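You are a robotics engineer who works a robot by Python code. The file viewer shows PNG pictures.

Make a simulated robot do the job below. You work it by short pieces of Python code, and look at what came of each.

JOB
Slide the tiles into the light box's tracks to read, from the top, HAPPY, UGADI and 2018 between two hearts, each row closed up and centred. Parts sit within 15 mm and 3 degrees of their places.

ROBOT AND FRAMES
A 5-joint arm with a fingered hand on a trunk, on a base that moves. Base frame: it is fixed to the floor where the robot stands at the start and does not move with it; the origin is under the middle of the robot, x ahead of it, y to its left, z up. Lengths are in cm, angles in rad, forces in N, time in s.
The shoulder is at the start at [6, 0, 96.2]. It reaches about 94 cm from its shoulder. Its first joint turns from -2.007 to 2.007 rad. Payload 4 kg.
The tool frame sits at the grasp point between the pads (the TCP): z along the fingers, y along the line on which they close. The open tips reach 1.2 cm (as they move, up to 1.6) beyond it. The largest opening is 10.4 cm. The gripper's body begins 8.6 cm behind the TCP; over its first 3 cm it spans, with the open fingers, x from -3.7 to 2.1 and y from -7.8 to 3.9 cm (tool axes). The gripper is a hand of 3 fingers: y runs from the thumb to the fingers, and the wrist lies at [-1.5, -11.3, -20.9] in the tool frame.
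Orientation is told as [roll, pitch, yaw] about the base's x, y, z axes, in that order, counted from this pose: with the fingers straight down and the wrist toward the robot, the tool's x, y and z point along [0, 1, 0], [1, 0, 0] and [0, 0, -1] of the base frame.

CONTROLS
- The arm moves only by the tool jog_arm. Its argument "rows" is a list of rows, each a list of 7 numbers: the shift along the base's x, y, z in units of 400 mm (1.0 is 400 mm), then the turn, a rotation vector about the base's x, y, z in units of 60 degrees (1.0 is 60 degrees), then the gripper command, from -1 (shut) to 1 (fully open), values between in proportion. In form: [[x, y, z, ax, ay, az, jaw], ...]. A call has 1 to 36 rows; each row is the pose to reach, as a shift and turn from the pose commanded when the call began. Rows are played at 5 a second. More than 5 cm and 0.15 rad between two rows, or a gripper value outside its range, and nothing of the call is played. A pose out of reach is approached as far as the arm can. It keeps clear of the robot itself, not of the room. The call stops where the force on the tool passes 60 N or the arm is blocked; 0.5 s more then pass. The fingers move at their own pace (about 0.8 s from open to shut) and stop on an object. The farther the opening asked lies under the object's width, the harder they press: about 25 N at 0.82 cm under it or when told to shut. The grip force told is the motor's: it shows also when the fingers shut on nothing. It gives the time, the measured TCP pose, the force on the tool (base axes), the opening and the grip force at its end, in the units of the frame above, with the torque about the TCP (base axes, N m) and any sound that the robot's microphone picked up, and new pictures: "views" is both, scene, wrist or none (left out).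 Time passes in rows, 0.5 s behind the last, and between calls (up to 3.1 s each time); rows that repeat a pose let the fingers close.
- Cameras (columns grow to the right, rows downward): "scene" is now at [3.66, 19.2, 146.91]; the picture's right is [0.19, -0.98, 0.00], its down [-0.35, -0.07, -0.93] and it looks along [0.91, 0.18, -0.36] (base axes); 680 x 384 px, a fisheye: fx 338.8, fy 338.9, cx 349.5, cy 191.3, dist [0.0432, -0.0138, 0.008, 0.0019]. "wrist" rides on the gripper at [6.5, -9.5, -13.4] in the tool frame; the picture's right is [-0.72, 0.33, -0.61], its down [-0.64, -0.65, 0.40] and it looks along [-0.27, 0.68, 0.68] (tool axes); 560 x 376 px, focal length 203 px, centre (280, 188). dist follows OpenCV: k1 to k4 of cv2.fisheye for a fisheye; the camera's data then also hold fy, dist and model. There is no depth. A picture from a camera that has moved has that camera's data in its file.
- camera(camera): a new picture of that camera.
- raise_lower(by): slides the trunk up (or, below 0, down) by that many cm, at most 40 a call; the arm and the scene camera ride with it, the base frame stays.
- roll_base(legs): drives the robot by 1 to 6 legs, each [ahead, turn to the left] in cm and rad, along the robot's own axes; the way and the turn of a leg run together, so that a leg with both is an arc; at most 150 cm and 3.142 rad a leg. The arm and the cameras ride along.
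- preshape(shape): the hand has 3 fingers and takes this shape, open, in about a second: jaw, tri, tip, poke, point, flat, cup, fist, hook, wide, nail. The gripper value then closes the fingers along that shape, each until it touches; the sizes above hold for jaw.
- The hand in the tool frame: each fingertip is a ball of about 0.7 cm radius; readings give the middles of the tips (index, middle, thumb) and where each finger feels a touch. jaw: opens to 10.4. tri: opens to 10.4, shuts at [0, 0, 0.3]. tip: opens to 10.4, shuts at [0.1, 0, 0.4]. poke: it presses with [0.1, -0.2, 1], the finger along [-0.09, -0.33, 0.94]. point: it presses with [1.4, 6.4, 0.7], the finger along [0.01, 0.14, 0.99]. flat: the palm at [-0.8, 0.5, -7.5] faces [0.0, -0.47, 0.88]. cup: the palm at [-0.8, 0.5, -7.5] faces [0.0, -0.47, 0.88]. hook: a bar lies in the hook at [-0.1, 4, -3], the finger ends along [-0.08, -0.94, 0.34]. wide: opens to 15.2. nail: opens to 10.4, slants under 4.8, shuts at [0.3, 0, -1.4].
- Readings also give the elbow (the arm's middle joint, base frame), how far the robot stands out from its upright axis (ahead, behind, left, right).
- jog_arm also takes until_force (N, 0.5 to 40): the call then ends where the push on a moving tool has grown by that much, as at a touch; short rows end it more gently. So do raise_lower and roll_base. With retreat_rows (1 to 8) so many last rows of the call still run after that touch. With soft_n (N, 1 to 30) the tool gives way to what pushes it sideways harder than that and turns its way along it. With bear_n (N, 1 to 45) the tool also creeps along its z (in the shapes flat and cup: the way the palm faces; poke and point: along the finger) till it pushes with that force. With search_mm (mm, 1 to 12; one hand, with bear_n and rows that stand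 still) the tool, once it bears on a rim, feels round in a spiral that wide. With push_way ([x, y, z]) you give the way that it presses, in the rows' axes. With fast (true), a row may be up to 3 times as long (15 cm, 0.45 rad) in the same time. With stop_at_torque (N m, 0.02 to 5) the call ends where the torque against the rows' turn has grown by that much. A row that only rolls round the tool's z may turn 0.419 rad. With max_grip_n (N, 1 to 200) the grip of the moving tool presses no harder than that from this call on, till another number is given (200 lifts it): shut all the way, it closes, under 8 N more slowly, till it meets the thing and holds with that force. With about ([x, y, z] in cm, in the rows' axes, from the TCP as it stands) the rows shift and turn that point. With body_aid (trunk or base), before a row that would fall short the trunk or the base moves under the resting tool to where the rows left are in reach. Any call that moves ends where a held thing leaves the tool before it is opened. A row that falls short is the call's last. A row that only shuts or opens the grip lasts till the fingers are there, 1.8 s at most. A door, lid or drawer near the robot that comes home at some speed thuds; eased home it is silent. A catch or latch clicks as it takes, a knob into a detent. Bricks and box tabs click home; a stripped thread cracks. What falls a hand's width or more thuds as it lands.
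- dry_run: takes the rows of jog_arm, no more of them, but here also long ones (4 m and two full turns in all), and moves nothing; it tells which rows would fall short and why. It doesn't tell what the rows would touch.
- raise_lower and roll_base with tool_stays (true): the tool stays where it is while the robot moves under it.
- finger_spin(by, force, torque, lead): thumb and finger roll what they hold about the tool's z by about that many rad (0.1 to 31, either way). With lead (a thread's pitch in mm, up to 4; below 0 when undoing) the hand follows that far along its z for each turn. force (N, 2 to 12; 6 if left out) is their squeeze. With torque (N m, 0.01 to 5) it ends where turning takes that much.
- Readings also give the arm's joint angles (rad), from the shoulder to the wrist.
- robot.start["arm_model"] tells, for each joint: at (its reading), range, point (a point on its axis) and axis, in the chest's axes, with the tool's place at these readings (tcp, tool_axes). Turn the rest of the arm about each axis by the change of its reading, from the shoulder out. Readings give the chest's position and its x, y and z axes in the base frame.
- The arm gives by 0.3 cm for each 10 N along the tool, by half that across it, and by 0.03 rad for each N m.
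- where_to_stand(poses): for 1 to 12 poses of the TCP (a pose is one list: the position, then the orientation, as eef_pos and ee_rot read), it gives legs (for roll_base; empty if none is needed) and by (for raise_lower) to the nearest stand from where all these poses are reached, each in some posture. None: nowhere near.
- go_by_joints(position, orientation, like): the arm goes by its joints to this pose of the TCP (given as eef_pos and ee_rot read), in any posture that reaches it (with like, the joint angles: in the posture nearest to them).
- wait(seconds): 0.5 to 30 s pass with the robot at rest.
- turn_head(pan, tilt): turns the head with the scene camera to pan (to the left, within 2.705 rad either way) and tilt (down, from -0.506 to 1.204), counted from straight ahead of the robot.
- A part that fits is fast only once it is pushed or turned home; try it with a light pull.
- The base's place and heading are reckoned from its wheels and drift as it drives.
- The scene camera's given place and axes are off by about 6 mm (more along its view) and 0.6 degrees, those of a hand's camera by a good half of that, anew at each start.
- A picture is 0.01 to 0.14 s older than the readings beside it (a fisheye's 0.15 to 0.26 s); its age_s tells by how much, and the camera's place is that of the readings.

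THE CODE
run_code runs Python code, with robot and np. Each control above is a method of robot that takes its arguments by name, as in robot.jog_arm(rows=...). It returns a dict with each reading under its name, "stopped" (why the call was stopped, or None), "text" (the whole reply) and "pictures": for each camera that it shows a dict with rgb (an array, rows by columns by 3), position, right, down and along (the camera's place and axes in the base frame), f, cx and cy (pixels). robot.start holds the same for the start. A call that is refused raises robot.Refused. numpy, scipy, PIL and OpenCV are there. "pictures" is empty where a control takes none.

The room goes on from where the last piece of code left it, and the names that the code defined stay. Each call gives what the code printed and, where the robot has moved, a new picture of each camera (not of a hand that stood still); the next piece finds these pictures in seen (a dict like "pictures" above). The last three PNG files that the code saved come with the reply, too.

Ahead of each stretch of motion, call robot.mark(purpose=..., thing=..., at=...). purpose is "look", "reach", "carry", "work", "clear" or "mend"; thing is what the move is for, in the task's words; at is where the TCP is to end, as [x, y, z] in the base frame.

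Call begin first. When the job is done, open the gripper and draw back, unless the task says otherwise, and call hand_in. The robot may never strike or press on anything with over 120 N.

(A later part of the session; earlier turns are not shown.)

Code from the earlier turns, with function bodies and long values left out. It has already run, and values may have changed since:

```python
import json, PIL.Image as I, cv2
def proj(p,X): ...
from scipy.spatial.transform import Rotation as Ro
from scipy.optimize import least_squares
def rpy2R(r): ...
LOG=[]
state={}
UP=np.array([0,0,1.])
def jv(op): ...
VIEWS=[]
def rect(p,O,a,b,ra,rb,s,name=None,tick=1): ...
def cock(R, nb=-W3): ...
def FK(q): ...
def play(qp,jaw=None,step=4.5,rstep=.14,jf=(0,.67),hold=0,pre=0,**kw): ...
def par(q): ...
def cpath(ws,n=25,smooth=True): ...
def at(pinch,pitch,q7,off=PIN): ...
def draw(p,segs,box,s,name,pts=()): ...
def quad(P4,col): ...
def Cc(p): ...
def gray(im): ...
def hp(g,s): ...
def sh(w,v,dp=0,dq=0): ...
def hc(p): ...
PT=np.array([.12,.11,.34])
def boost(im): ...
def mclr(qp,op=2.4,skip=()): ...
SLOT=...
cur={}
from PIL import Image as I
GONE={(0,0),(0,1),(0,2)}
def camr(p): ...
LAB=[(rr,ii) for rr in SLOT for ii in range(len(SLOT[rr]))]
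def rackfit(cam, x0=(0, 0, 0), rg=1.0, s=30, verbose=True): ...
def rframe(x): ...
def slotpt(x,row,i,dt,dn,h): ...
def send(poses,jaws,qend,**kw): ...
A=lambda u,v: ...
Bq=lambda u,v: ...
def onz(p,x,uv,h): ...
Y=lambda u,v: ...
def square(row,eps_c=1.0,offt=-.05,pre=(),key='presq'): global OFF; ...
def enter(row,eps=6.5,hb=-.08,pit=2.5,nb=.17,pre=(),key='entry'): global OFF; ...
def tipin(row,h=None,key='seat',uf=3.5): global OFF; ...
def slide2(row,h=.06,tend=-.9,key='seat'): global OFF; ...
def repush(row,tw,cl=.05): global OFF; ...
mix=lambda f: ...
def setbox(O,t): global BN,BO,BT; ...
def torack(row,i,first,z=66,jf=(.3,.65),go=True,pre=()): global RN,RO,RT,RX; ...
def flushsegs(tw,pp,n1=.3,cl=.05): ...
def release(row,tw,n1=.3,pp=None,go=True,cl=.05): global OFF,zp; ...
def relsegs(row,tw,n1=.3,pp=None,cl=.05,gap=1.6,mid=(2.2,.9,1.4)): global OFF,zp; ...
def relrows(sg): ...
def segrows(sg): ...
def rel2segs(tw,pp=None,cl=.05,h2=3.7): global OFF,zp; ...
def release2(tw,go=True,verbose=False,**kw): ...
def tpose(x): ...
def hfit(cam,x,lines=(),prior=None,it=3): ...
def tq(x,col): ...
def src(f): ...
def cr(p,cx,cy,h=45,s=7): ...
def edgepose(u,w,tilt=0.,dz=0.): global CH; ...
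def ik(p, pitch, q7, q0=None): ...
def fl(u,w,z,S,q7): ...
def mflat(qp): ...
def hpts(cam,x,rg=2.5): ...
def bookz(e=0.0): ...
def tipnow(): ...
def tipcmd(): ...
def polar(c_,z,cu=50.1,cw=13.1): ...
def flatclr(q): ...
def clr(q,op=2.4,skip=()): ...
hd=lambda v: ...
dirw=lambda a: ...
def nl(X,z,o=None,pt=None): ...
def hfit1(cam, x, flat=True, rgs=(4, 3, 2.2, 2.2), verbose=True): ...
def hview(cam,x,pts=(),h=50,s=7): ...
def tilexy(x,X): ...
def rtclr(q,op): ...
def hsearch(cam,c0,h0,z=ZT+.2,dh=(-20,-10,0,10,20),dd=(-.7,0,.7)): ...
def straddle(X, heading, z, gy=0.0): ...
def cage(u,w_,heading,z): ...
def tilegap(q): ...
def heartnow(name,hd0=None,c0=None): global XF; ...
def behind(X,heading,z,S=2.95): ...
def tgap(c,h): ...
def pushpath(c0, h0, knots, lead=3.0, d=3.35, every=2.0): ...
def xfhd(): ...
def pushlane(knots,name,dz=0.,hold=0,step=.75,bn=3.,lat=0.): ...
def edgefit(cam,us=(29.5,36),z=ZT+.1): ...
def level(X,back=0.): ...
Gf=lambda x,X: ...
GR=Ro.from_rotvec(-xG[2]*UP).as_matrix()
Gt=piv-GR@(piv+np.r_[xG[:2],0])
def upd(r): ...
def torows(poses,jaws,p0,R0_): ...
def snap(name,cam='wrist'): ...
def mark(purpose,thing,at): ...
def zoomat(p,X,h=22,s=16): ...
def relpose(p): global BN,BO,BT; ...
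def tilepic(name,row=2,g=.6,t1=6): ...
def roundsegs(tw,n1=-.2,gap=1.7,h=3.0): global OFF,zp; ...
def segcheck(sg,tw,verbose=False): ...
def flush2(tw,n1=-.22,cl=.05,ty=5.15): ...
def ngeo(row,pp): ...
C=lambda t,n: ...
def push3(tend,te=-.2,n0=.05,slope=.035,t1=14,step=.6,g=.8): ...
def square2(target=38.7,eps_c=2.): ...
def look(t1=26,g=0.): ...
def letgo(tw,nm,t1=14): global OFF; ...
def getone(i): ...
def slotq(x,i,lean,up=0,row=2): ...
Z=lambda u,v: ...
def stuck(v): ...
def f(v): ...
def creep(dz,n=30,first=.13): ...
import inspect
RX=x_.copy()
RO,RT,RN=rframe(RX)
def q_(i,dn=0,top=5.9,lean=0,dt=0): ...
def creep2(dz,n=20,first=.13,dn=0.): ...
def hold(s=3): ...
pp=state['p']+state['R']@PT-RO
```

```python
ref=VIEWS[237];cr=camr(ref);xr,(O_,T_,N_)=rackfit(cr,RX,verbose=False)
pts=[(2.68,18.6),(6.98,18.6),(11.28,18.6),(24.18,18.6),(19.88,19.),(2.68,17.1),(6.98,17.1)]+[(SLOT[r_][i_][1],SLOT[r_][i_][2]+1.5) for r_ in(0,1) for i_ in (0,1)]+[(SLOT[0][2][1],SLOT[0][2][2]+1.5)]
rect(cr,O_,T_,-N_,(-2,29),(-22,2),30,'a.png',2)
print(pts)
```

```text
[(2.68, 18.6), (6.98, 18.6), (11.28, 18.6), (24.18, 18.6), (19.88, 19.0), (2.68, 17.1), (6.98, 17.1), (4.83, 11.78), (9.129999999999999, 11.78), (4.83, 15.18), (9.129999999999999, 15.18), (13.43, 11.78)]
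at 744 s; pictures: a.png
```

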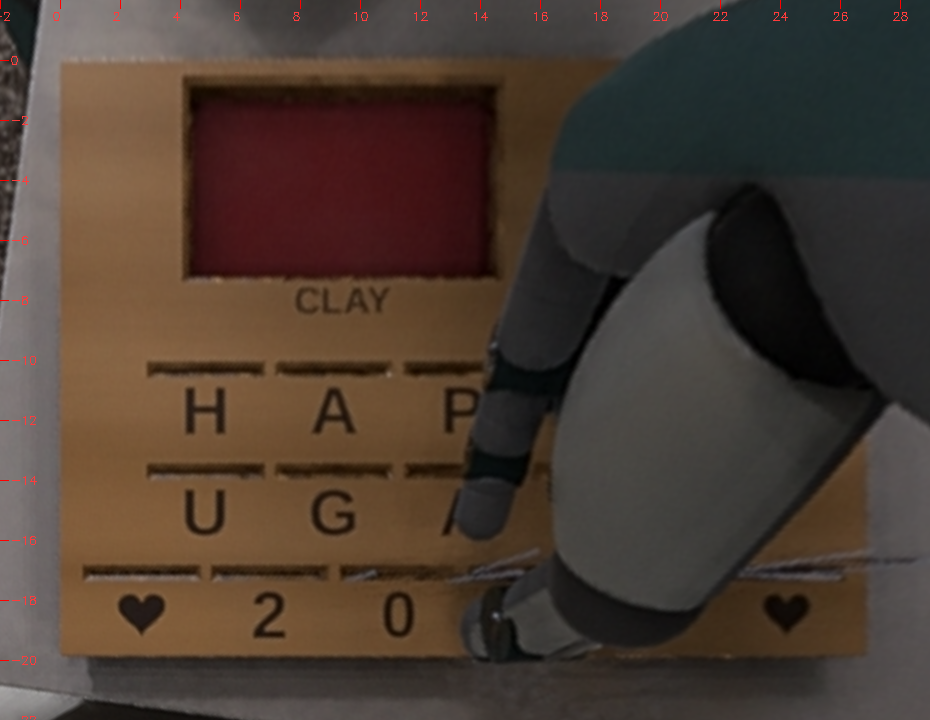

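```python
FP=[(2.68,18.4),(6.98,18.5),(11.28,18.5),(24.18,18.4),(4.83,11.7),(9.13,11.7),(4.83,15.1),(9.13,15.1),(9.4,8.1),(4.3,.9),(14.5,.9),(4.3,7.1),(13.8,7.1)]
def rack6(p,s=40,rg=1.):
    c=camr(p);U=[];X=[]
    for t,n in FP:
        a=hp(gray(rect(cr,O_,T_,N_,(t-1.,t+1.),(n-.9,n+.9),s)),s);b=hp(gray(rect(c,O_,T_,N_,(t-1-rg,t+1+rg),(n-.9-rg,n+.9+rg),s)),s)
        m=cv2.matchTemplate(b,a,cv2.TM_CCOEFF_NORMED);_,v,_,(u_,v_)=cv2.minMaxLoc(m)
        if v<.8 or not(0<u_<m.shape[1]-1 and 0<v_<m.shape[0]-1):continue
        du=.5*(m[v_,u_-1]-m[v_,u_+1])/(m[v_,u_-1]-2*v+m[v_,u_+1]);dv=.5*(m[v_-1,u_]-m[v_+1,u_])/(m[v_-1,u_]-2*v+m[v_+1,u_])
        U.append(proj(c,O_+(t+(u_+du)/s-rg)*T_+(n+rg-(v_+dv)/s)*N_)[0]);X.append(O_+t*T_+n*N_)
    U=np.array(U);X=np.array(X);piv=O_+12*T_+17.3*N_
    def f(x):return (proj(c,piv+x[:3]+Ro.from_rotvec(x[3:]).apply(X-piv))-U).ravel()
    o=least_squares(f,np.zeros(6),loss='soft_l1',f_scale=.2);x=o.x;Rm=Ro.from_rotvec(x[3:])
    hs=[(piv+x[:3]+Rm.apply(O_+t*T_+n*N_-piv)-O_)[2] for t,n in((0,0),(26.8,0),(0,19.8),(26.8,19.8))]
    print(len(X),'rms %.2f'%o.fun.std(),'shift t,n,z',np.round([x[:3]@T_,x[:3]@N_,x[2]],2),'corner heights',np.round(hs,2))
for k in range(231,243):print(k,end=' ');rack6(VIEWS[k])
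```

```text
231 13 rms 0.15 shift t,n,z [-0.1  -0.5   0.09] corner heights [ 0.07 -0.01  0.13  0.05]
232 13 rms 0.26 shift t,n,z [-0.11 -0.16  0.01] corner heights [ 0.01 -0.02  0.02 -0.  ]
233 13 rms 0.16 shift t,n,z [-0.13 -0.13  0.06] corner heights [0.02 0.05 0.05 0.08]
234 13 rms 0.11 shift t,n,z [-0.1  -0.07  0.05] corner heights [0.04 0.02 0.06 0.04]
235 13 rms 0.16 shift t,n,z [-0.04 -0.06 -0.04] corner heights [-0.03 -0.04 -0.03 -0.04]
236 13 rms 0.18 shift t,n,z [-0.04 -0.04 -0.04] corner heights [-0.04 -0.03 -0.05 -0.04]
237 13 rms 0.07 shift t,n,z [0. 0. 0.] corner heights [-0.    0.01 -0.    0.01]
238 13 rms 0.10 shift t,n,z [0.03 0.18 0.03] corner heights [0.03 0.05 0.02 0.04]
239 13 rms 0.11 shift t,n,z [-0.1   0.35  0.23] corner heights [-0.   -0.03  0.27  0.25]
240 13 rms 0.17 shift t,n,z [-0.07  0.38  0.34] corner heights [0.02 0.03 0.39 0.39]
241 13 rms 0.11 shift t,n,z [-0.08  0.56  0.36] corner heights [0.05 0.03 0.42 0.4 ]
242 13 rms 0.15 shift t,n,z [-0.15  0.39  0.12] corner heights [0.06 0.04 0.14 0.11]
at 744 s; pictures: none, as the robot has not moved
```

```python
x_=creep2(.25,25,dn=.05);rack6(cur['pull'])
pp=state['p']+state['R']@PT-RO;print('read pin',pp@RT,pp@RN,pp[2])
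```

```text
28 rows t 750.0 | err [ 0.2  -0.06 -0.08] [3. 1. 6.] F [0.2, -1.4, -5.2] T [0.06, 0.03, 0.02] op 0.02 grip 11.8 chest 81.25 ['mean force: [1.2, -1.33, -4.6]', 'touch: [[0.33, 0.12, 0.66], -, [0.27, -0.32, -0.02]]']
[[0.28, 0.44, 0.4], [-0.89, -0.21, -5.91], [0.27, -0.83, 0.3]] F_t -1.0 F_n 1.0
rack at t 0.88 n -0.91 turn 8.42 deg, 6 labels, rms 0.02
12 rms 0.07 shift t,n,z [-0.2   0.49  0.02] corner heights [-0.04 -0.1   0.06  0.  ]
read pin 12.32773267991718 17.37967268892795 5.929091533099125
at 750 s; pictures: scene, wrist, b.png
```

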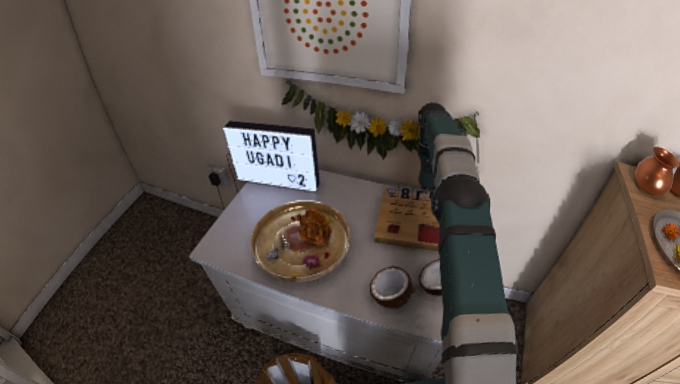

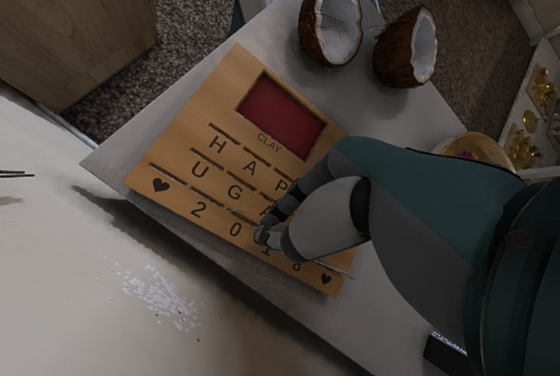

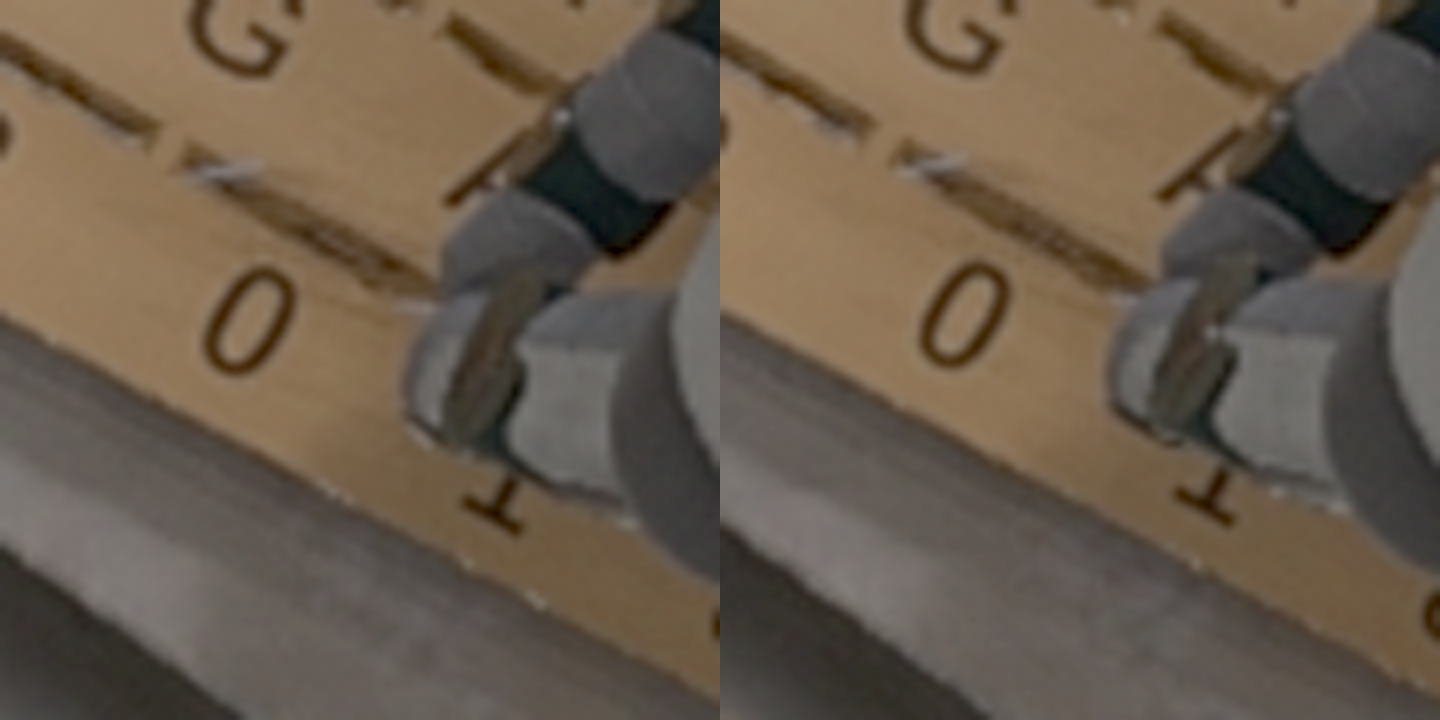

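```python
RX=x_.copy();RO,RT,RN=rframe(RX)
xc,_=rackfit(Cc(cur['pull']),RX)
w=par(state['qc']);print(w)
for S in np.arange(w[3]-.12,w[3]+.13,.04):
    out=[]
    for q7 in np.arange(w[4]-.16,w[4]+.17,.08):
        ww=at(slotpt(xc,2,2,1.1,.2,5.25),S,q7,PT);q,e=ik(ww[:3],S,q7)
        out.append('%.1f %s'%(mclr([q],2.)['wall'][0],cock(FK(q)[1],-RN)[1:].round(0)))
    print('%.2f'%S,out)
```

```text
rack at t 0.80 n -1.07 turn 7.93 deg, 6 labels, rms 0.00
[119.5  -17.19  59.95   3.3   -2.87]
3.18 ['1.0 [35.  0.  0.]', '1.5 [35. -3.  2.]', '2.0 [35. -6.  3.]', '2.4 [ 35. -10.   5.]', '2.2 [ 35. -13.   6.]']
3.22 ['0.4 [33.  1.  0.]', '0.9 [33. -3.  2.]', '1.4 [33. -6.  4.]', '1.5 [ 33. -10.   5.]', '1.3 [ 33. -13.   7.]']
3.26 ['-0.3 [30.  1.  1.]', '0.2 [30. -3.  2.]', '0.7 [30. -6.  4.]', '0.5 [ 31. -10.   6.]', '0.4 [ 31. -13.   8.]']
3.30 ['-0.9 [28.  1.  1.]', '-0.4 [28. -3.  3.]', '-0.3 [28. -6.  4.]', '-0.4 [28. -9.  6.]', '-0.5 [ 29. -13.   8.]']
3.34 ['-1.5 [26.  1.  1.]', '-1.0 [26. -2.  3.]', '-0.9 [26. -6.  5.]', '-0.8 [26. -9.  7.]', '-0.8 [ 27. -13.   9.]']
3.38 ['-1.3 [23.  1.  1.]', '-1.0 [24. -2.  3.]', '-0.9 [24. -6.  5.]', '-0.8 [24. -9.  7.]', '-0.8 [ 24. -13.   9.]']
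3.42 ['-1.0 [21.  1.  2.]', '-1.0 [21. -2.  4.]', '-0.9 [22. -6.  6.]', '-0.8 [22. -9.  8.]', '-0.8 [ 22. -13.  10.]']
at 750 s; pictures: none, as the robot has not moved
```

```python
ww=at(slotpt(xc,2,2,1.1,.15,5.25),3.25,-2.86,PT);qs=cpath([ww]);print(mclr(qs,2.)['wall'])
mark('mend','tile 0',ww[:3])
r=play(qs,jaw=jv(2.0),step=.6,pre=1);print(r.get('touch'))
def stuckpic(i=2,dn=.23,top=6.2):
    global RX,RO,RT,RN
    p=snap('at');cur['pull']=p;RX,_=rackfit(camr(p),RX);RO,RT,RN=rframe(RX)
    x,_=rackfit(Cc(p),RX)
    P_,R=FK(state['qc']);d=(P_+R@PT-slotpt(x,2,i,0,0,0))@np.stack([RT,RN,UP],1);print('pinch from slot middle',d)
    q_=[slotpt(x,2,i,a-.05,dn,h) for a,h in((-1.72,0),(1.72,0),(1.72,top),(-1.72,top))]
    a=draw(Cc(p),[],(220,200,300,250),14,None)
    b=draw(Cc(p),quad(q_,(0,255,0)),(220,200,300,250),14,None,[(P_+R@PT,(255,0,0))])
    I.fromarray(boost(np.vstack([a,b]))).save('a.png');return x,d
xc,d=stuckpic()
```

```text
(0.2, 'wr')
3 rows t 752.6 | err [ 0.03  0.08 -0.01] [ 2. -1.  3.] F [-0.7, -0.7, 0.7] T [0.02, 0.01, -0.01] op 2.16 grip 0.1 chest 81.25 []
None
rack at t 0.95 n -0.89 turn 8.33 deg, 6 labels, rms 0.01
rack at t 0.84 n -0.87 turn 8.13 deg, 6 labels, rms 0.02
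pinch from slot middle [ 1.07 -0.04  5.25]
at 753 s; pictures: scene, wrist, a.png
```

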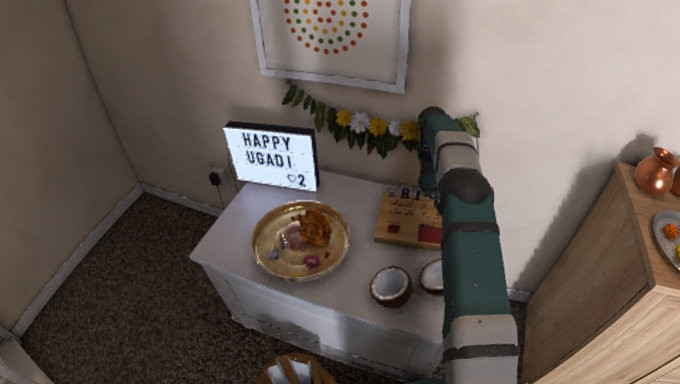

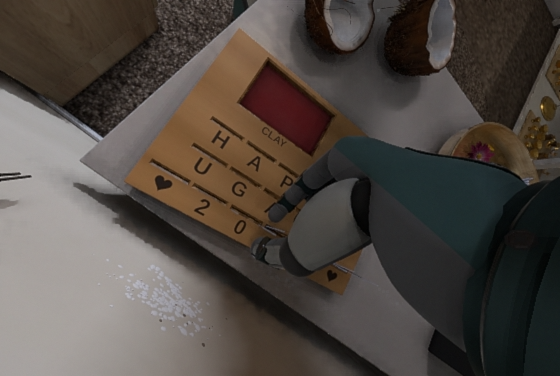

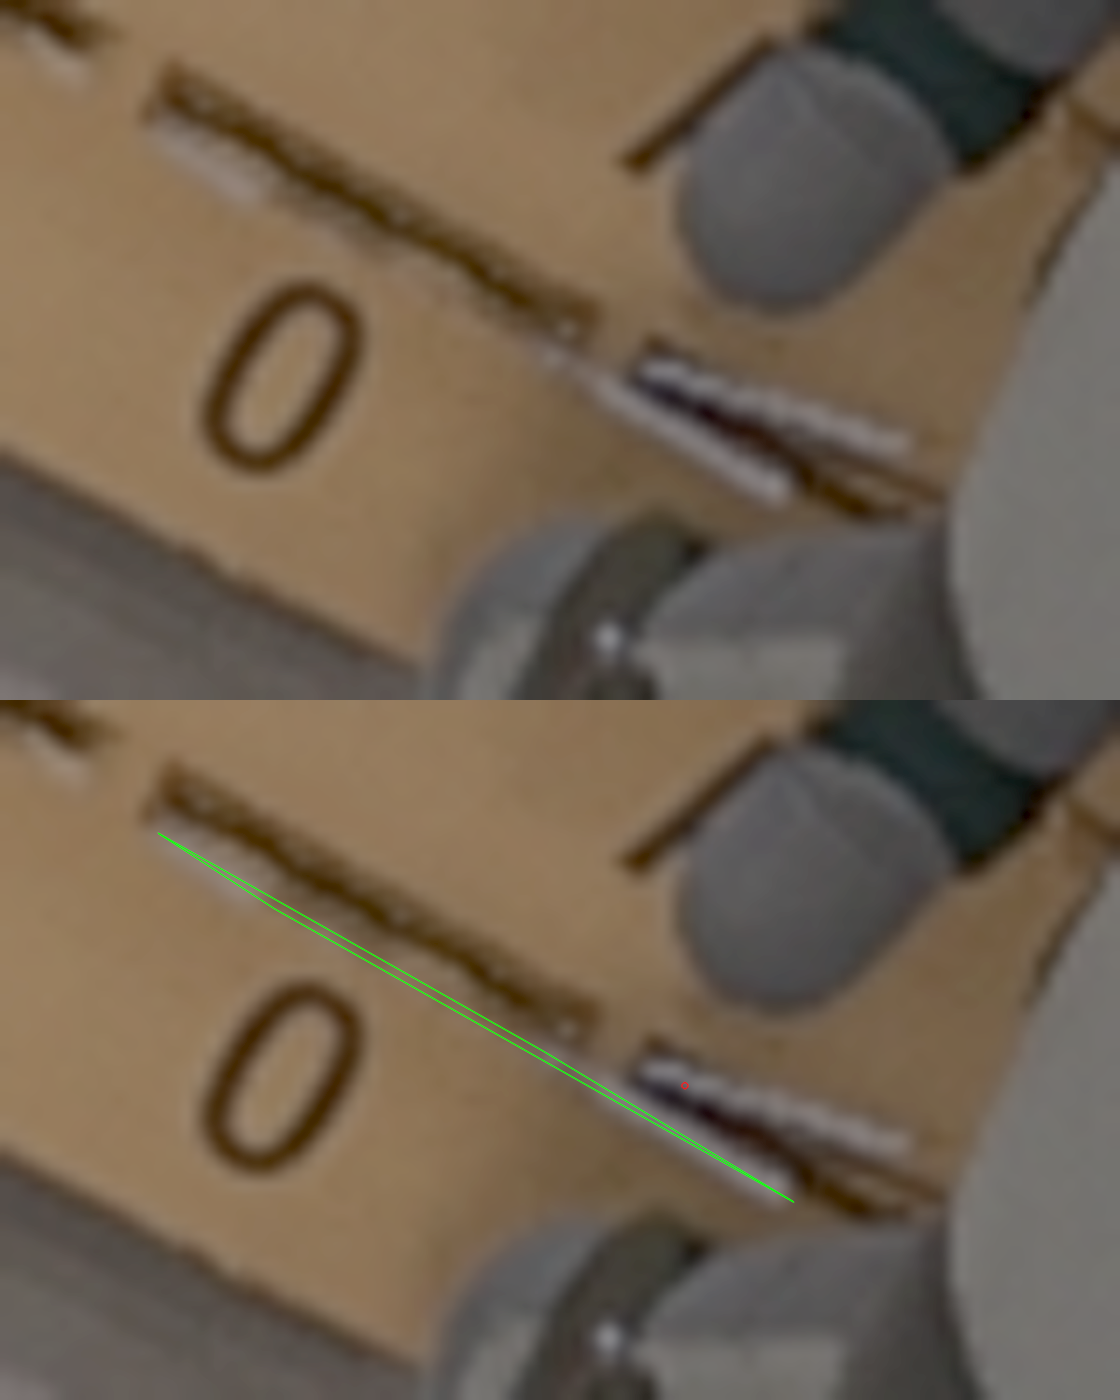

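```python
w=sh(par(state['qc']),.17*RN-.08*UP);q=ik(w[:3],*w[3:])[0];print(mclr([q],.2)['wall'])
r=send([FK(q)]*3,[state['jaw'],-1,-1],q,max_grip_n=9)
F=GR@np.array(r['force']);print(r['fingertips'],'F_t %.1f F_n %.1f'%(F@RT,F@RN))
cur['pull']=snap('held')
def rock(pts,hold=2,**kw):
    w=par(state['qc']);qs=[ik(w[:3]+a*RT+b*RN+c*UP,*w[3:])[0] for a,b,c in pts];print('wall',mclr(qs,.2)['wall'])
    r=send([FK(q) for q in qs]+[FK(qs[-1])]*hold,[-1]*(len(qs)+hold),qs[-1],**kw);F=GR@np.array(r['force']);print(r['fingertips'],'F_t %.1f F_n %.1f'%(F@RT,F@RN))
    p0_=cur['pull'];p=snap('held');cur['pull']=p;x_,_=rackfit(camr(p),RX);rack6(p);I.fromarray(np.hstack([boost(draw(hc(v),[],(205,190,295,280),8,None)) for v in (p0_,p)])).save('b.png');return x_
x_=rock([(-.9*k/8,0,.1+.32*k/8) for k in range(1,9)])
```

```text
(0.8, 'wr')
3 rows t 754.5 | err [ 0.11  0.12 -0.05] [-0.  2.  1.] F [0.7, 1.3, 0.2] T [0.08, 0.09, -0.04] op 0.48 grip 9.2 chest 81.24 ['mean force: [0.41, 0.58, 0.27]', 'touch: [[0.08, 0.3, 0.57], -, [0.11, -0.57, -0.75]]']
[[0.17, 0.74, 0.28], [-0.89, -0.28, -5.05], [-0.01, -0.77, 0.21]] F_t 1.5 F_n -0.2
wall (0.6, 'wr')
10 rows t 756.6 | err [-0.03  0.04 -0.17] [1. 2. 7.] F [0.2, 2.0, -3.8] T [0.07, 0.08, -0.02] op 0.36 grip 9.0 chest 81.24 ['mean force: [1.59, 1.68, -4.05]', 'touch: [[0.06, 0.25, 0.44], -, [0.11, -0.39, -0.47]]']
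[[0.09, 0.73, 0.36], [-0.8, -0.18, -5.92], [-0.01, -0.77, 0.21]] F_t 1.7 F_n -1.0
rack at t 0.22 n -0.53 turn 5.96 deg, 6 labels, rms 0.02
9 rms 0.20 shift t,n,z [-1.04  0.68 -0.01] corner heights [-0.01 -0.05  0.01 -0.03]
at 757 s; pictures: scene, wrist, b.png
```

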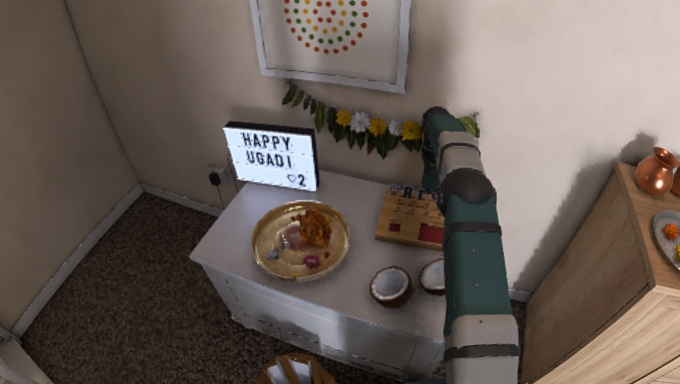

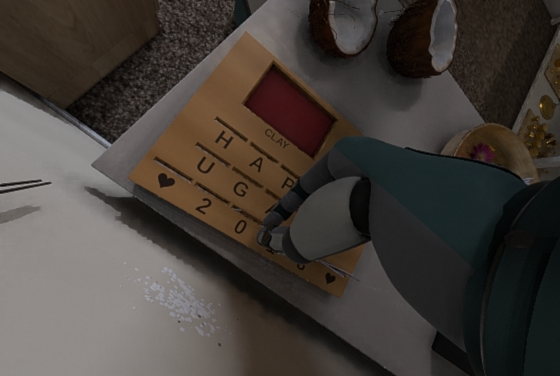

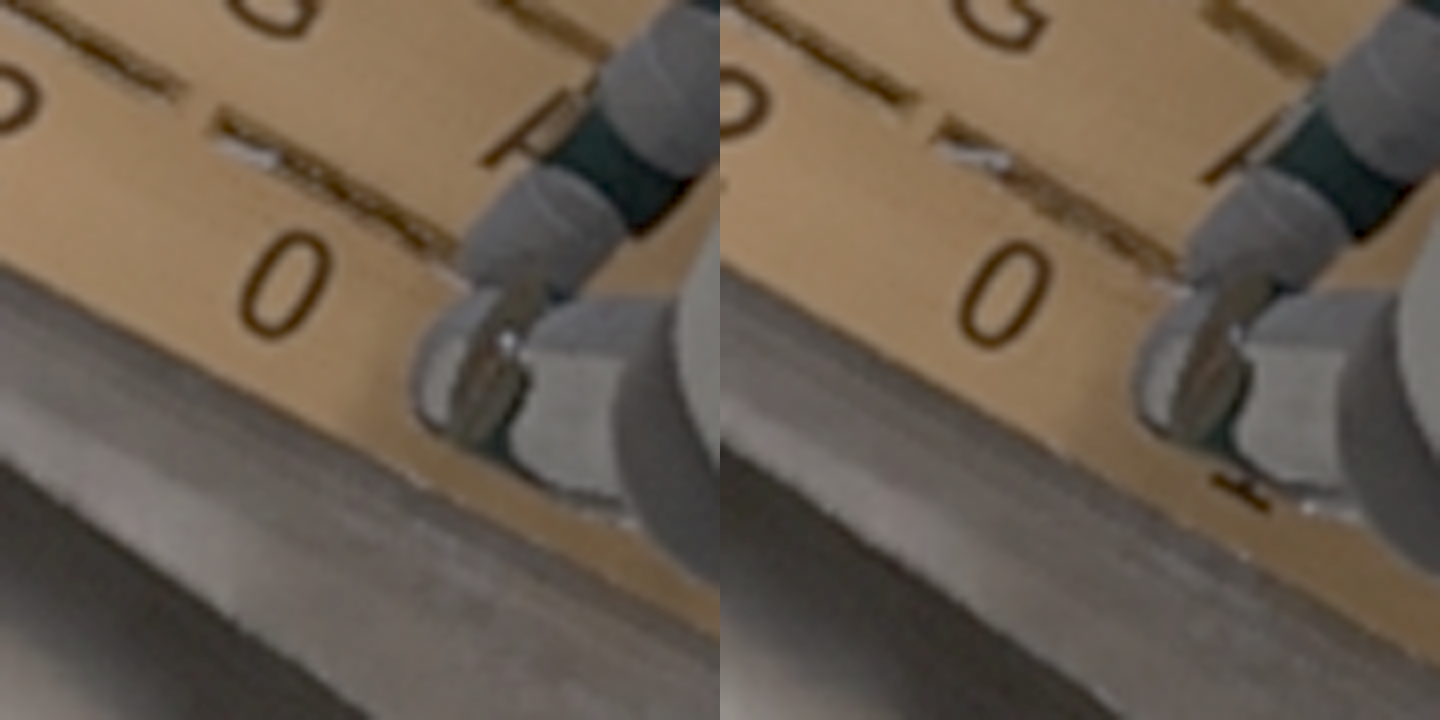

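```python
for k,l in enumerate(LOG):
    if l['time']<680 and l['finger_force']>6.5 and l['eef_pos'][1]<5:
        for l2 in LOG[k:k+1]:
            F=np.array(l2['force']);p_=np.array(l2['eef_pos']);R_=rpy2R(l2['ee_rot']);pp=p_+R_@PT-RO
            print(k,l2['time'],'pin t %.2f n %.2f h %.2f'%(pp@RT,pp@RN,pp[2]),'F t %.1f n %.1f z %.1f'%(F@RT,F@RN,F[2]),'Tt %.0f Tn %.0f'%(100*np.array(l2['torque'])@RT,100*np.array(l2['torque'])@RN),'op',l2['opening'],'g',l2['finger_force'],l2.get('touch'),cock(R_,-RN)[1:].round(0))
p=VIEWS[231];x,_=rackfit(Cc(p),(1.,-1.85,.13))
q_=[slotpt(x,2,2,a-.05,.23,h) for a,h in((-1.72,0),(1.72,0),(1.72,5.9),(-1.72,5.9))]
I.fromarray(boost(np.vstack([draw(Cc(p),[],(220,200,300,250),14,None),draw(Cc(p),quad(q_,(0,255,0)),(220,200,300,250),14,None)]))).save('a.png')
```

```text
13 52.1 pin t 5.33 n 9.89 h 3.82 F t 0.7 n -0.7 z 0.8 Tt 2 Tn 3 op 0.03 g 8.2 [[0.16, 0.4, 0.46], None, [0.09, -0.01, 0.13]] [20. -9.  6.]
14 54.9 pin t 5.75 n 7.50 h 7.34 F t -0.6 n -0.6 z 0.3 Tt 3 Tn -3 op 0.04 g 7.9 [[0.11, 0.17, 0.34], None, [0.2, 0.14, 0.34]] [20. -9.  6.]
36 102.3 pin t 9.60 n 10.42 h 3.68 F t 0.3 n -0.3 z 0.6 Tt -0 Tn 1 op 0.0 g 7.7 [[0.22, 0.21, 0.53], None, [0.14, -0.01, 0.24]] [17. -7.  7.]
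37 104.6 pin t 10.14 n 7.95 h 7.34 F t -0.7 n -0.2 z -0.4 Tt 4 Tn 2 op 0.0 g 8.4 [[0.32, 0.16, 0.41], None, [0.03, 0.1, 0.24]] [17. -7.  7.]
56 147.7 pin t 13.91 n 11.12 h 3.79 F t 0.5 n -1.1 z -0.5 Tt 7 Tn -1 op 0.0 g 8.3 [[0.04, 0.02, 0.64], None, [0.09, -0.52, -0.21]] [20. -8.  9.]
57 150.2 pin t 14.46 n 8.49 h 7.42 F t -0.3 n -0.2 z -0.9 Tt 1 Tn 0 op 0.0 g 7.8 [[-0.01, -0.2, 0.5], None, [0.05, -0.14, 0.27]] [20. -7.  9.]
69 181.8 pin t 17.95 n 11.64 h 3.80 F t 0.9 n -1.4 z -0.6 Tt 4 Tn 1 op 0.01 g 8.0 [[0.08, -0.07, 0.55], None, [0.0, -0.6, -0.4]] [20. -7. 10.]
70 184.3 pin t 18.50 n 9.07 h 7.41 F t 0.1 n 0.3 z -0.4 Tt 3 Tn 1 op 0.01 g 8.2 None [21. -6.  9.]
174 448.6 pin t 22.84 n 12.55 h 5.03 F t 1.3 n -3.3 z -0.4 Tt 8 Tn 0 op 0.0 g 12.1 [[0.11, 0.01, 0.59], None, [0.07, -0.42, -0.27]] [22. -1.  6.]
175 449.1 pin t 22.84 n 12.51 h 5.07 F t 1.2 n -0.2 z -0.3 Tt 9 Tn -2 op 0.0 g 11.9 [[0.05, 0.13, 0.58], None, [0.06, -0.31, -0.19]] [22. -1.  6.]
176 450.7 pin t 23.12 n 12.63 h 5.53 F t 1.5 n 1.3 z -6.1 Tt 8 Tn -2 op 0.0 g 12.3 [[0.11, 0.24, 0.53], None, [-0.02, -0.17, -0.14]] [22. -1.  7.]
177 456.7 pin t 23.12 n 12.44 h 5.51 F t 0.0 n -0.1 z 0.9 Tt 1 Tn -3 op 0.0 g 11.3 [[0.05, 0.0, 0.27], None, [-0.05, -0.08, 0.31]] [22. -1.  7.]
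rack at t 0.88 n -1.78 turn 7.25 deg, 6 labels, rms 0.01
at 757 s; pictures: a.png
```

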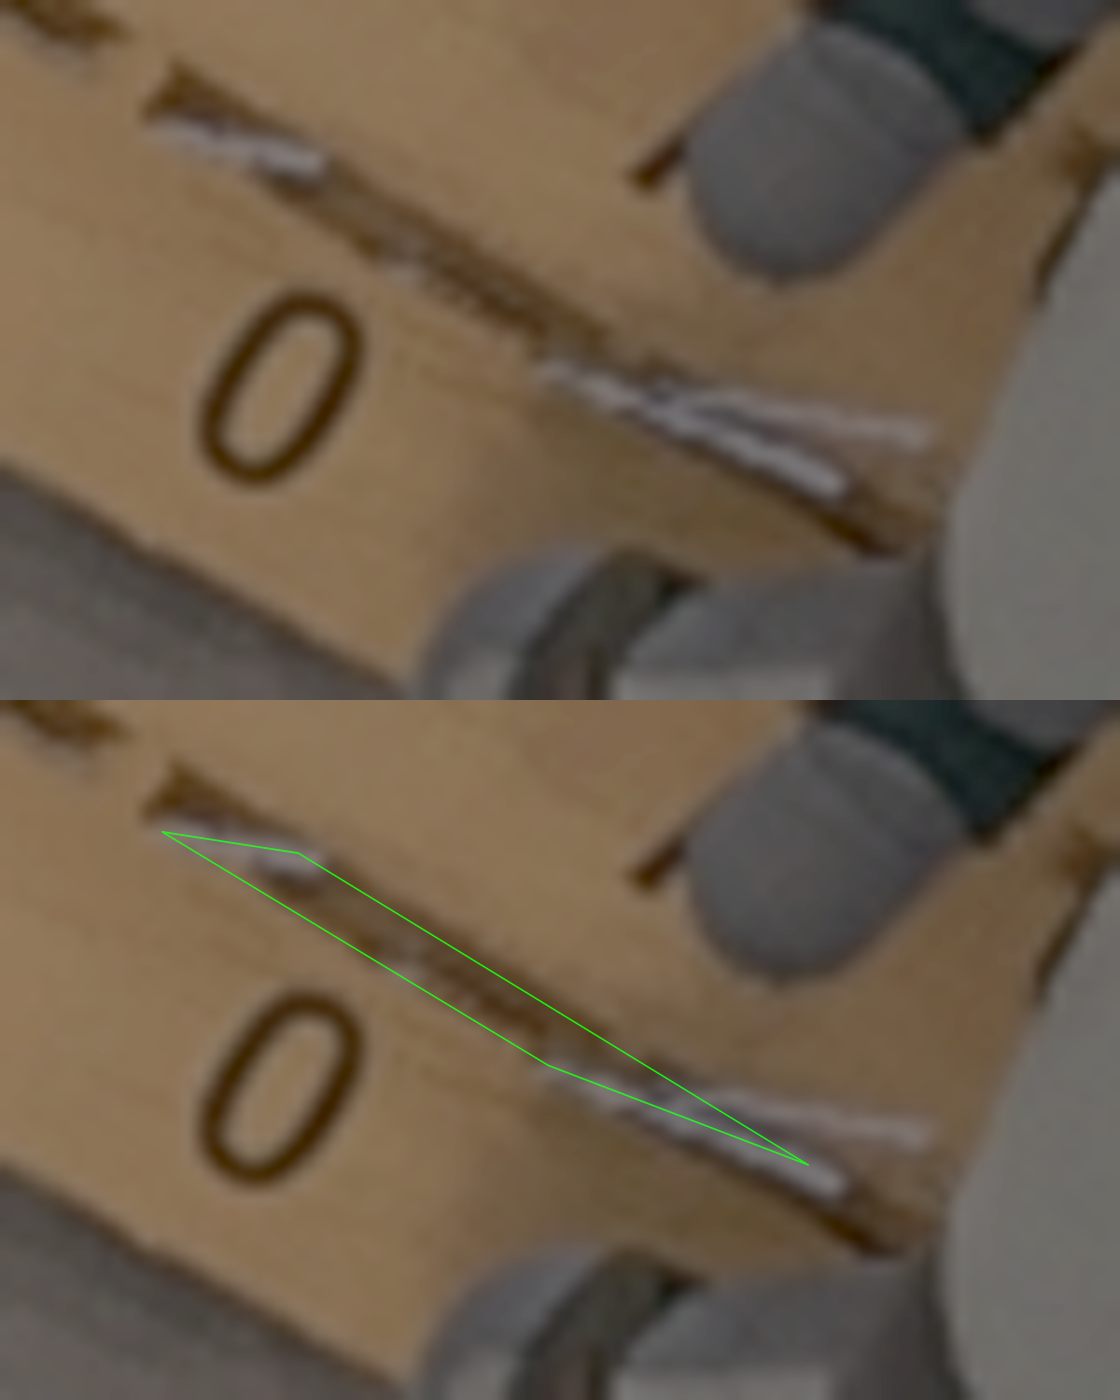

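```python
RX=x_.copy();RO,RT,RN=rframe(RX);xc,_=rackfit(Cc(cur['pull']),RX)
def leanw(x,th,r=5.0,rel=34,tt=1.1,q7=-2.86,dn=.25):
    a=np.radians(th);P=slotpt(x,2,2,tt,dn-r*np.sin(a),-.25+r*np.cos(a));S=3.25-(th+rel-31)/58.7
    return at(P,S,q7,PT)
for th in (0,10,20,30,40,50):
    for q7 in(-2.86,-2.76):
        ww=leanw(xc,th,q7=q7);q,e=ik(ww[:3],*ww[3:]);a=np.radians(th);c_=mclr([q],.2)
        print(th,q7,np.round(e,3),cock(FK(q)[1],-RN).round(0),q.round(2),c_['wall'],c_['coco'],c_['table'])
```

```text
rack at t 0.23 n -0.55 turn 5.56 deg, 6 labels, rms 0.02
0 -2.86 0.009 [34. 34. -5.  3.] [ 0.19  1.16  0.77  1.27 -2.86] (1.3, 'cam') (15.3, 'i3') (6.8, 'i2')
0 -2.76 0.009 [ 36.  34. -10.   5.] [ 0.19  1.17  0.75  1.28 -2.76] (1.3, 'wr') (15.6, 'i3') (6.8, 'i2')
10 -2.86 0.009 [44. 43. -6.  1.] [ 0.19  0.97  1.16  0.9  -2.86] (4.1, 't2') (13.4, 'palm') (6.1, 'i2')
10 -2.76 0.009 [ 45.  43. -11.   2.] [ 0.18  0.98  1.14  0.91 -2.76] (4.1, 't2') (13.8, 'palm') (6.1, 'i2')
20 -2.86 0.008 [53. 52. -7. -1.] [ 0.19  0.86  1.42  0.57 -2.86] (6.0, 't2') (11.0, 'palm') (5.2, 'i2')
20 -2.76 0.008 [ 54.  52. -12.  -0.] [ 0.18  0.87  1.41  0.58 -2.76] (6.0, 't2') (11.4, 'palm') (5.2, 'i2')
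30 -2.86 0.008 [63. 61. -9. -4.] [ 0.18  0.8   1.62  0.26 -2.86] (7.6, 'thumb') (8.8, 'palm') (4.2, 'i2')
30 -2.76 0.008 [ 63.  60. -13.  -3.] [ 0.18  0.81  1.61  0.27 -2.76] (7.6, 'thumb') (9.2, 'palm') (4.2, 'i2')
40 -2.86 0.008 [ 72.  70. -10.  -7.] [ 0.18  0.79  1.78 -0.05 -2.86] (8.4, 'thumb') (7.0, 'palm') (3.1, 'i2')
40 -2.76 0.008 [ 73.  67. -15.  -7.] [ 0.18  0.79  1.77 -0.04 -2.76] (8.4, 'thumb') (7.4, 'palm') (3.2, 'i2')
50 -2.86 0.008 [ 82.  76. -12. -10.] [ 0.18  0.82  1.88 -0.36 -2.86] (9.2, 'thumb') (4.9, 'p2') (2.0, 'i2')
50 -2.76 0.008 [ 82.  72. -16. -11.] [ 0.18  0.82  1.88 -0.35 -2.76] (9.2, 'thumb') (5.2, 'p2') (2.0, 'i2')
at 757 s; pictures: none, as the robot has not moved
```

```python
ww=leanw(xc,1,q7=-2.88);qs=cpath([ww]);print(mclr(qs,1.5)['wall'],min(rtclr(q,1.5) for q in qs))
mark('mend','tile 0',leanw(xc,12)[:3])
r=play(qs,jaw=jv(1.6),step=.6,pre=1);print(r.get('touch'))
xc,d=stuckpic()
```

```text
(0.6, 'wr') (0.7, 'thumb', 2)
3 rows t 758.7 | err [0.1  0.14 0.08] [-1. -2. -1.] F [0.3, 0.3, 0.6] T [0.0, 0.01, -0.01] op 1.64 grip 0.2 chest 81.25 []
None
rack at t 0.23 n -0.55 turn 6.11 deg, 6 labels, rms 0.01
rack at t 0.11 n -0.55 turn 5.98 deg, 6 labels, rms 0.02
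pinch from slot middle [1.2  0.17 4.75]
at 759 s; pictures: scene, wrist, a.png
```

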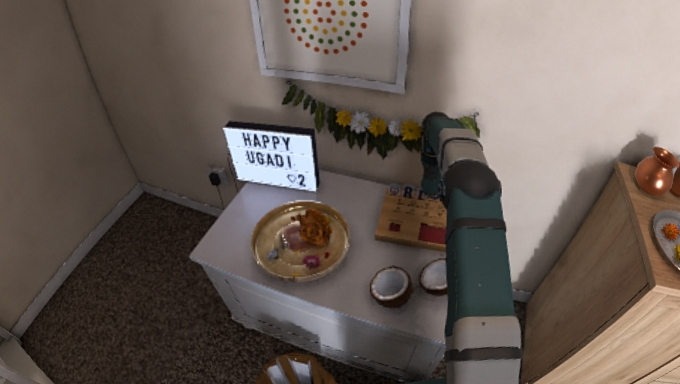

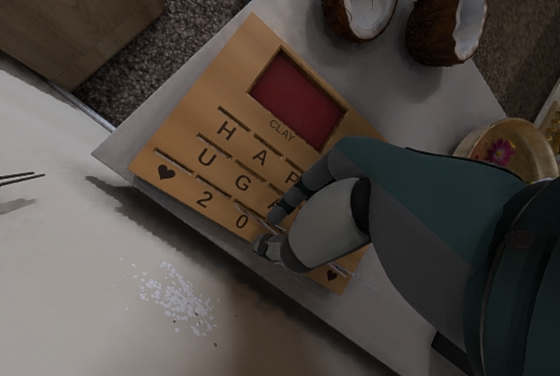

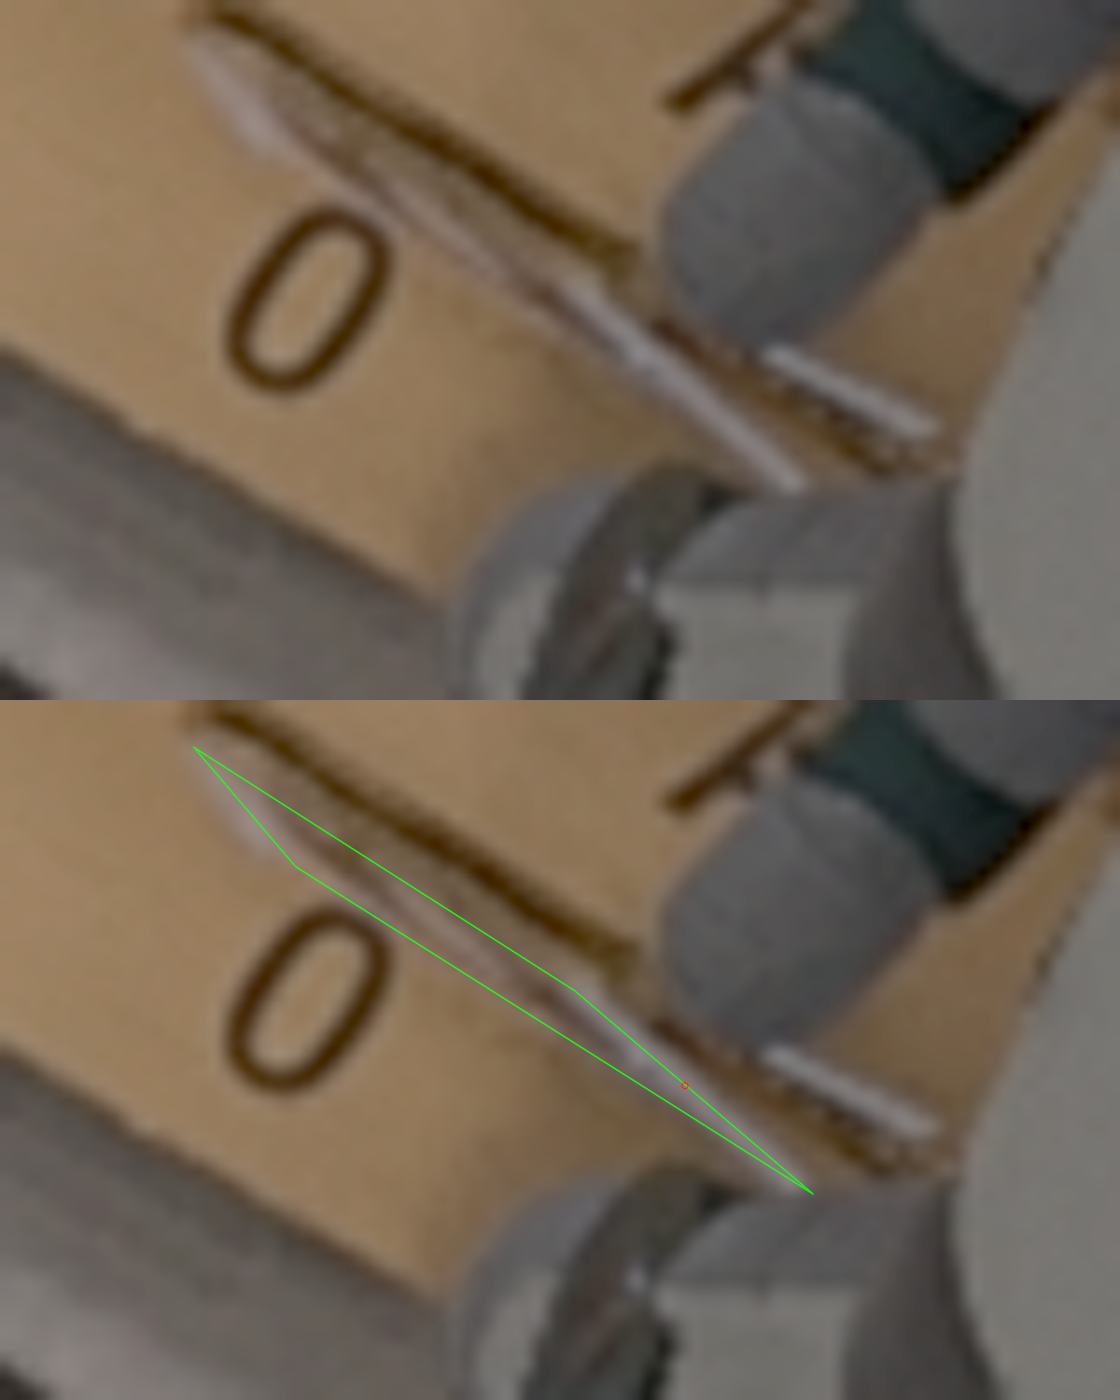

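```python
def leanto(t0,t1,r0,r1,x,n=None,shut=False,hold=3,rel=34,**kw):
    n=n or max(3,int(abs(t1-t0)/2));qs=[]
    for k in range(1,n+1):
        ww=leanw(x,t0+(t1-t0)*k/n,r=r0+(r1-r0)*k/n,q7=-2.88,tt=1.15,rel=rel);qs.append(ik(ww[:3],*ww[3:])[0])
    c_=mclr(qs,.2);print(c_['wall'],c_['table'])
    qs=[state['qc']]*shut+qs+[qs[-1]]*hold
    r=send([FK(q) for q in qs],[-1]*len(qs),qs[-1],**kw);F=GR@np.array(r['force']);T_=GR@np.array(r['torque'])*100;print(r['fingertips'],'F_t %.1f F_n %.1f T_t %.0f'%(F@RT,F@RN,T_@RT))
    p0_=cur['pull'];p=snap('held');cur['pull']=p;x_,_=rackfit(camr(p),RX);I.fromarray(np.hstack([boost(draw(hc(v),[],(205,180,305,280),7,None)) for v in (p0_,p)])).save('b.png');return x_
X0=xc.copy()
x_=leanto(1,12,5.,5.1,X0,shut=True,max_grip_n=16)
```

```text
(2.3, 'cam') (6.0, 'i2')
9 rows t 761.4 | err [0.12 0.03 0.02] [-0. -1.  2.] F [-0.3, 0.6, -0.1] T [-0.01, -0.01, 0.02] op 0.2 grip 16.1 chest 81.25 ['mean force: [-0.21, -0.08, 0.47]', 'touch: [[0.49, 0.15, -0.89], -, [0.29, 0.2, -0.88]]']
[[0.62, -0.46, -0.16], [-0.86, -0.24, -5.78], [-0.18, 0.9, -0.4]] F_t 0.3 F_n -0.6 T_t -1
rack at t 0.30 n -0.57 turn 6.12 deg, 6 labels, rms 0.01
at 761 s; pictures: scene, wrist, b.png
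```

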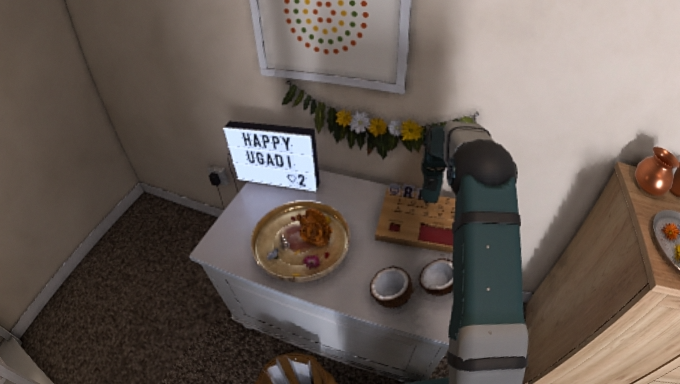

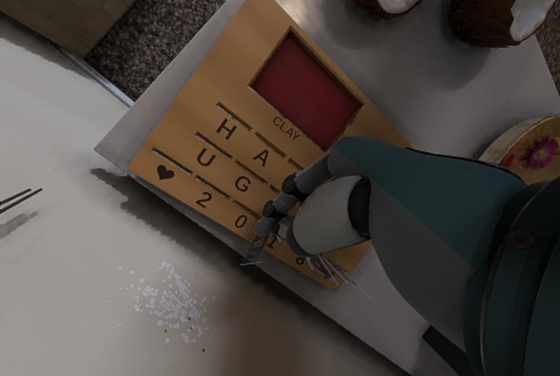

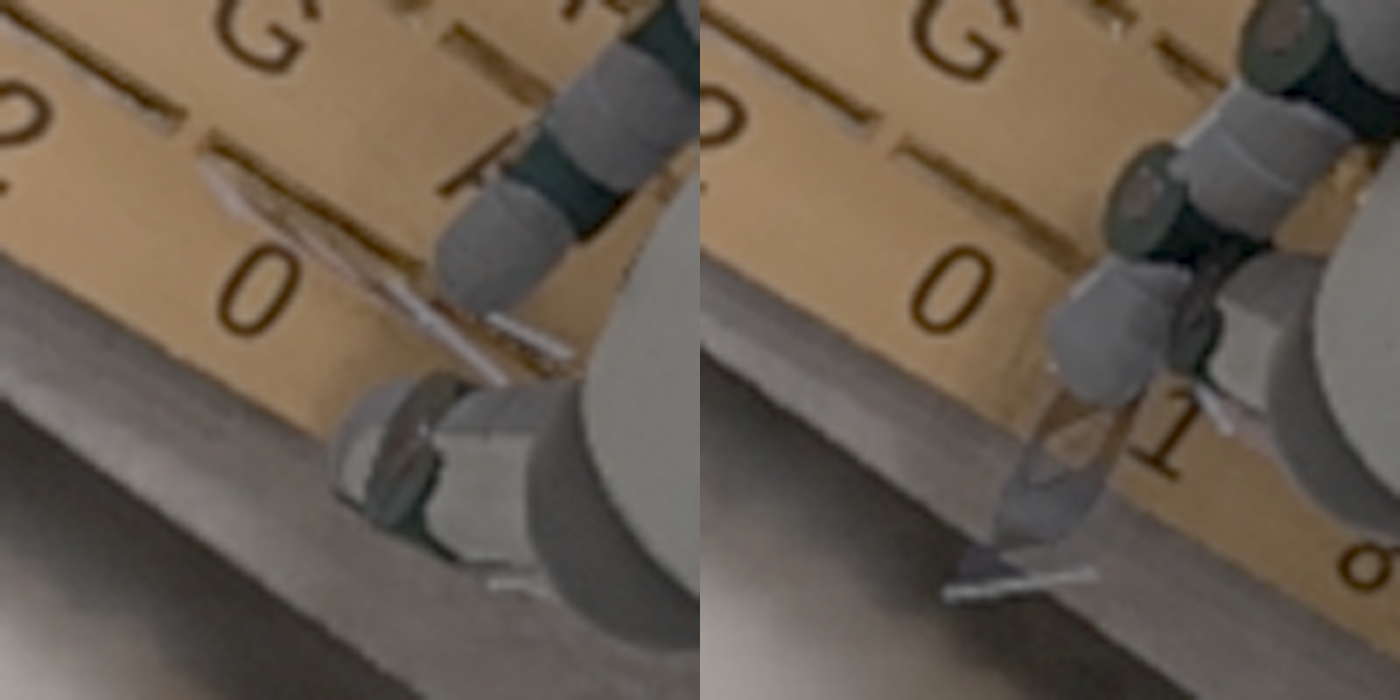

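```python
p=cur['pull'];cur['cross']=p;GONE.add((2,2))
ps_=[snap('x%d'%k) for k in range(6)]
av=dict(p);av['rgb']=np.mean([v['rgb'].astype(float) for v in ps_],0).astype(np.uint8);cur['xav']=av
I.fromarray(boost(draw(hc(av),[],(225,190,315,280),13,None))).save('a.png')
ss=[snap('sc','scene') for k in range(4)];s=dict(ss[0]);s['rgb']=np.mean([v['rgb'].astype(float) for v in ss],0).astype(np.uint8);cur['scx']=s
I.fromarray(boost(draw(s,[],(380,160,470,230),12,None))).save('b.png')
print(state['r']['fingertips'],state['r'].get('touch'))
```

```text
[[0.62, -0.46, -0.16], [-0.86, -0.24, -5.78], [-0.18, 0.9, -0.4]] [[0.49, 0.15, -0.89], None, [0.29, 0.2, -0.88]]
at 761 s; pictures: a.png, b.png
```

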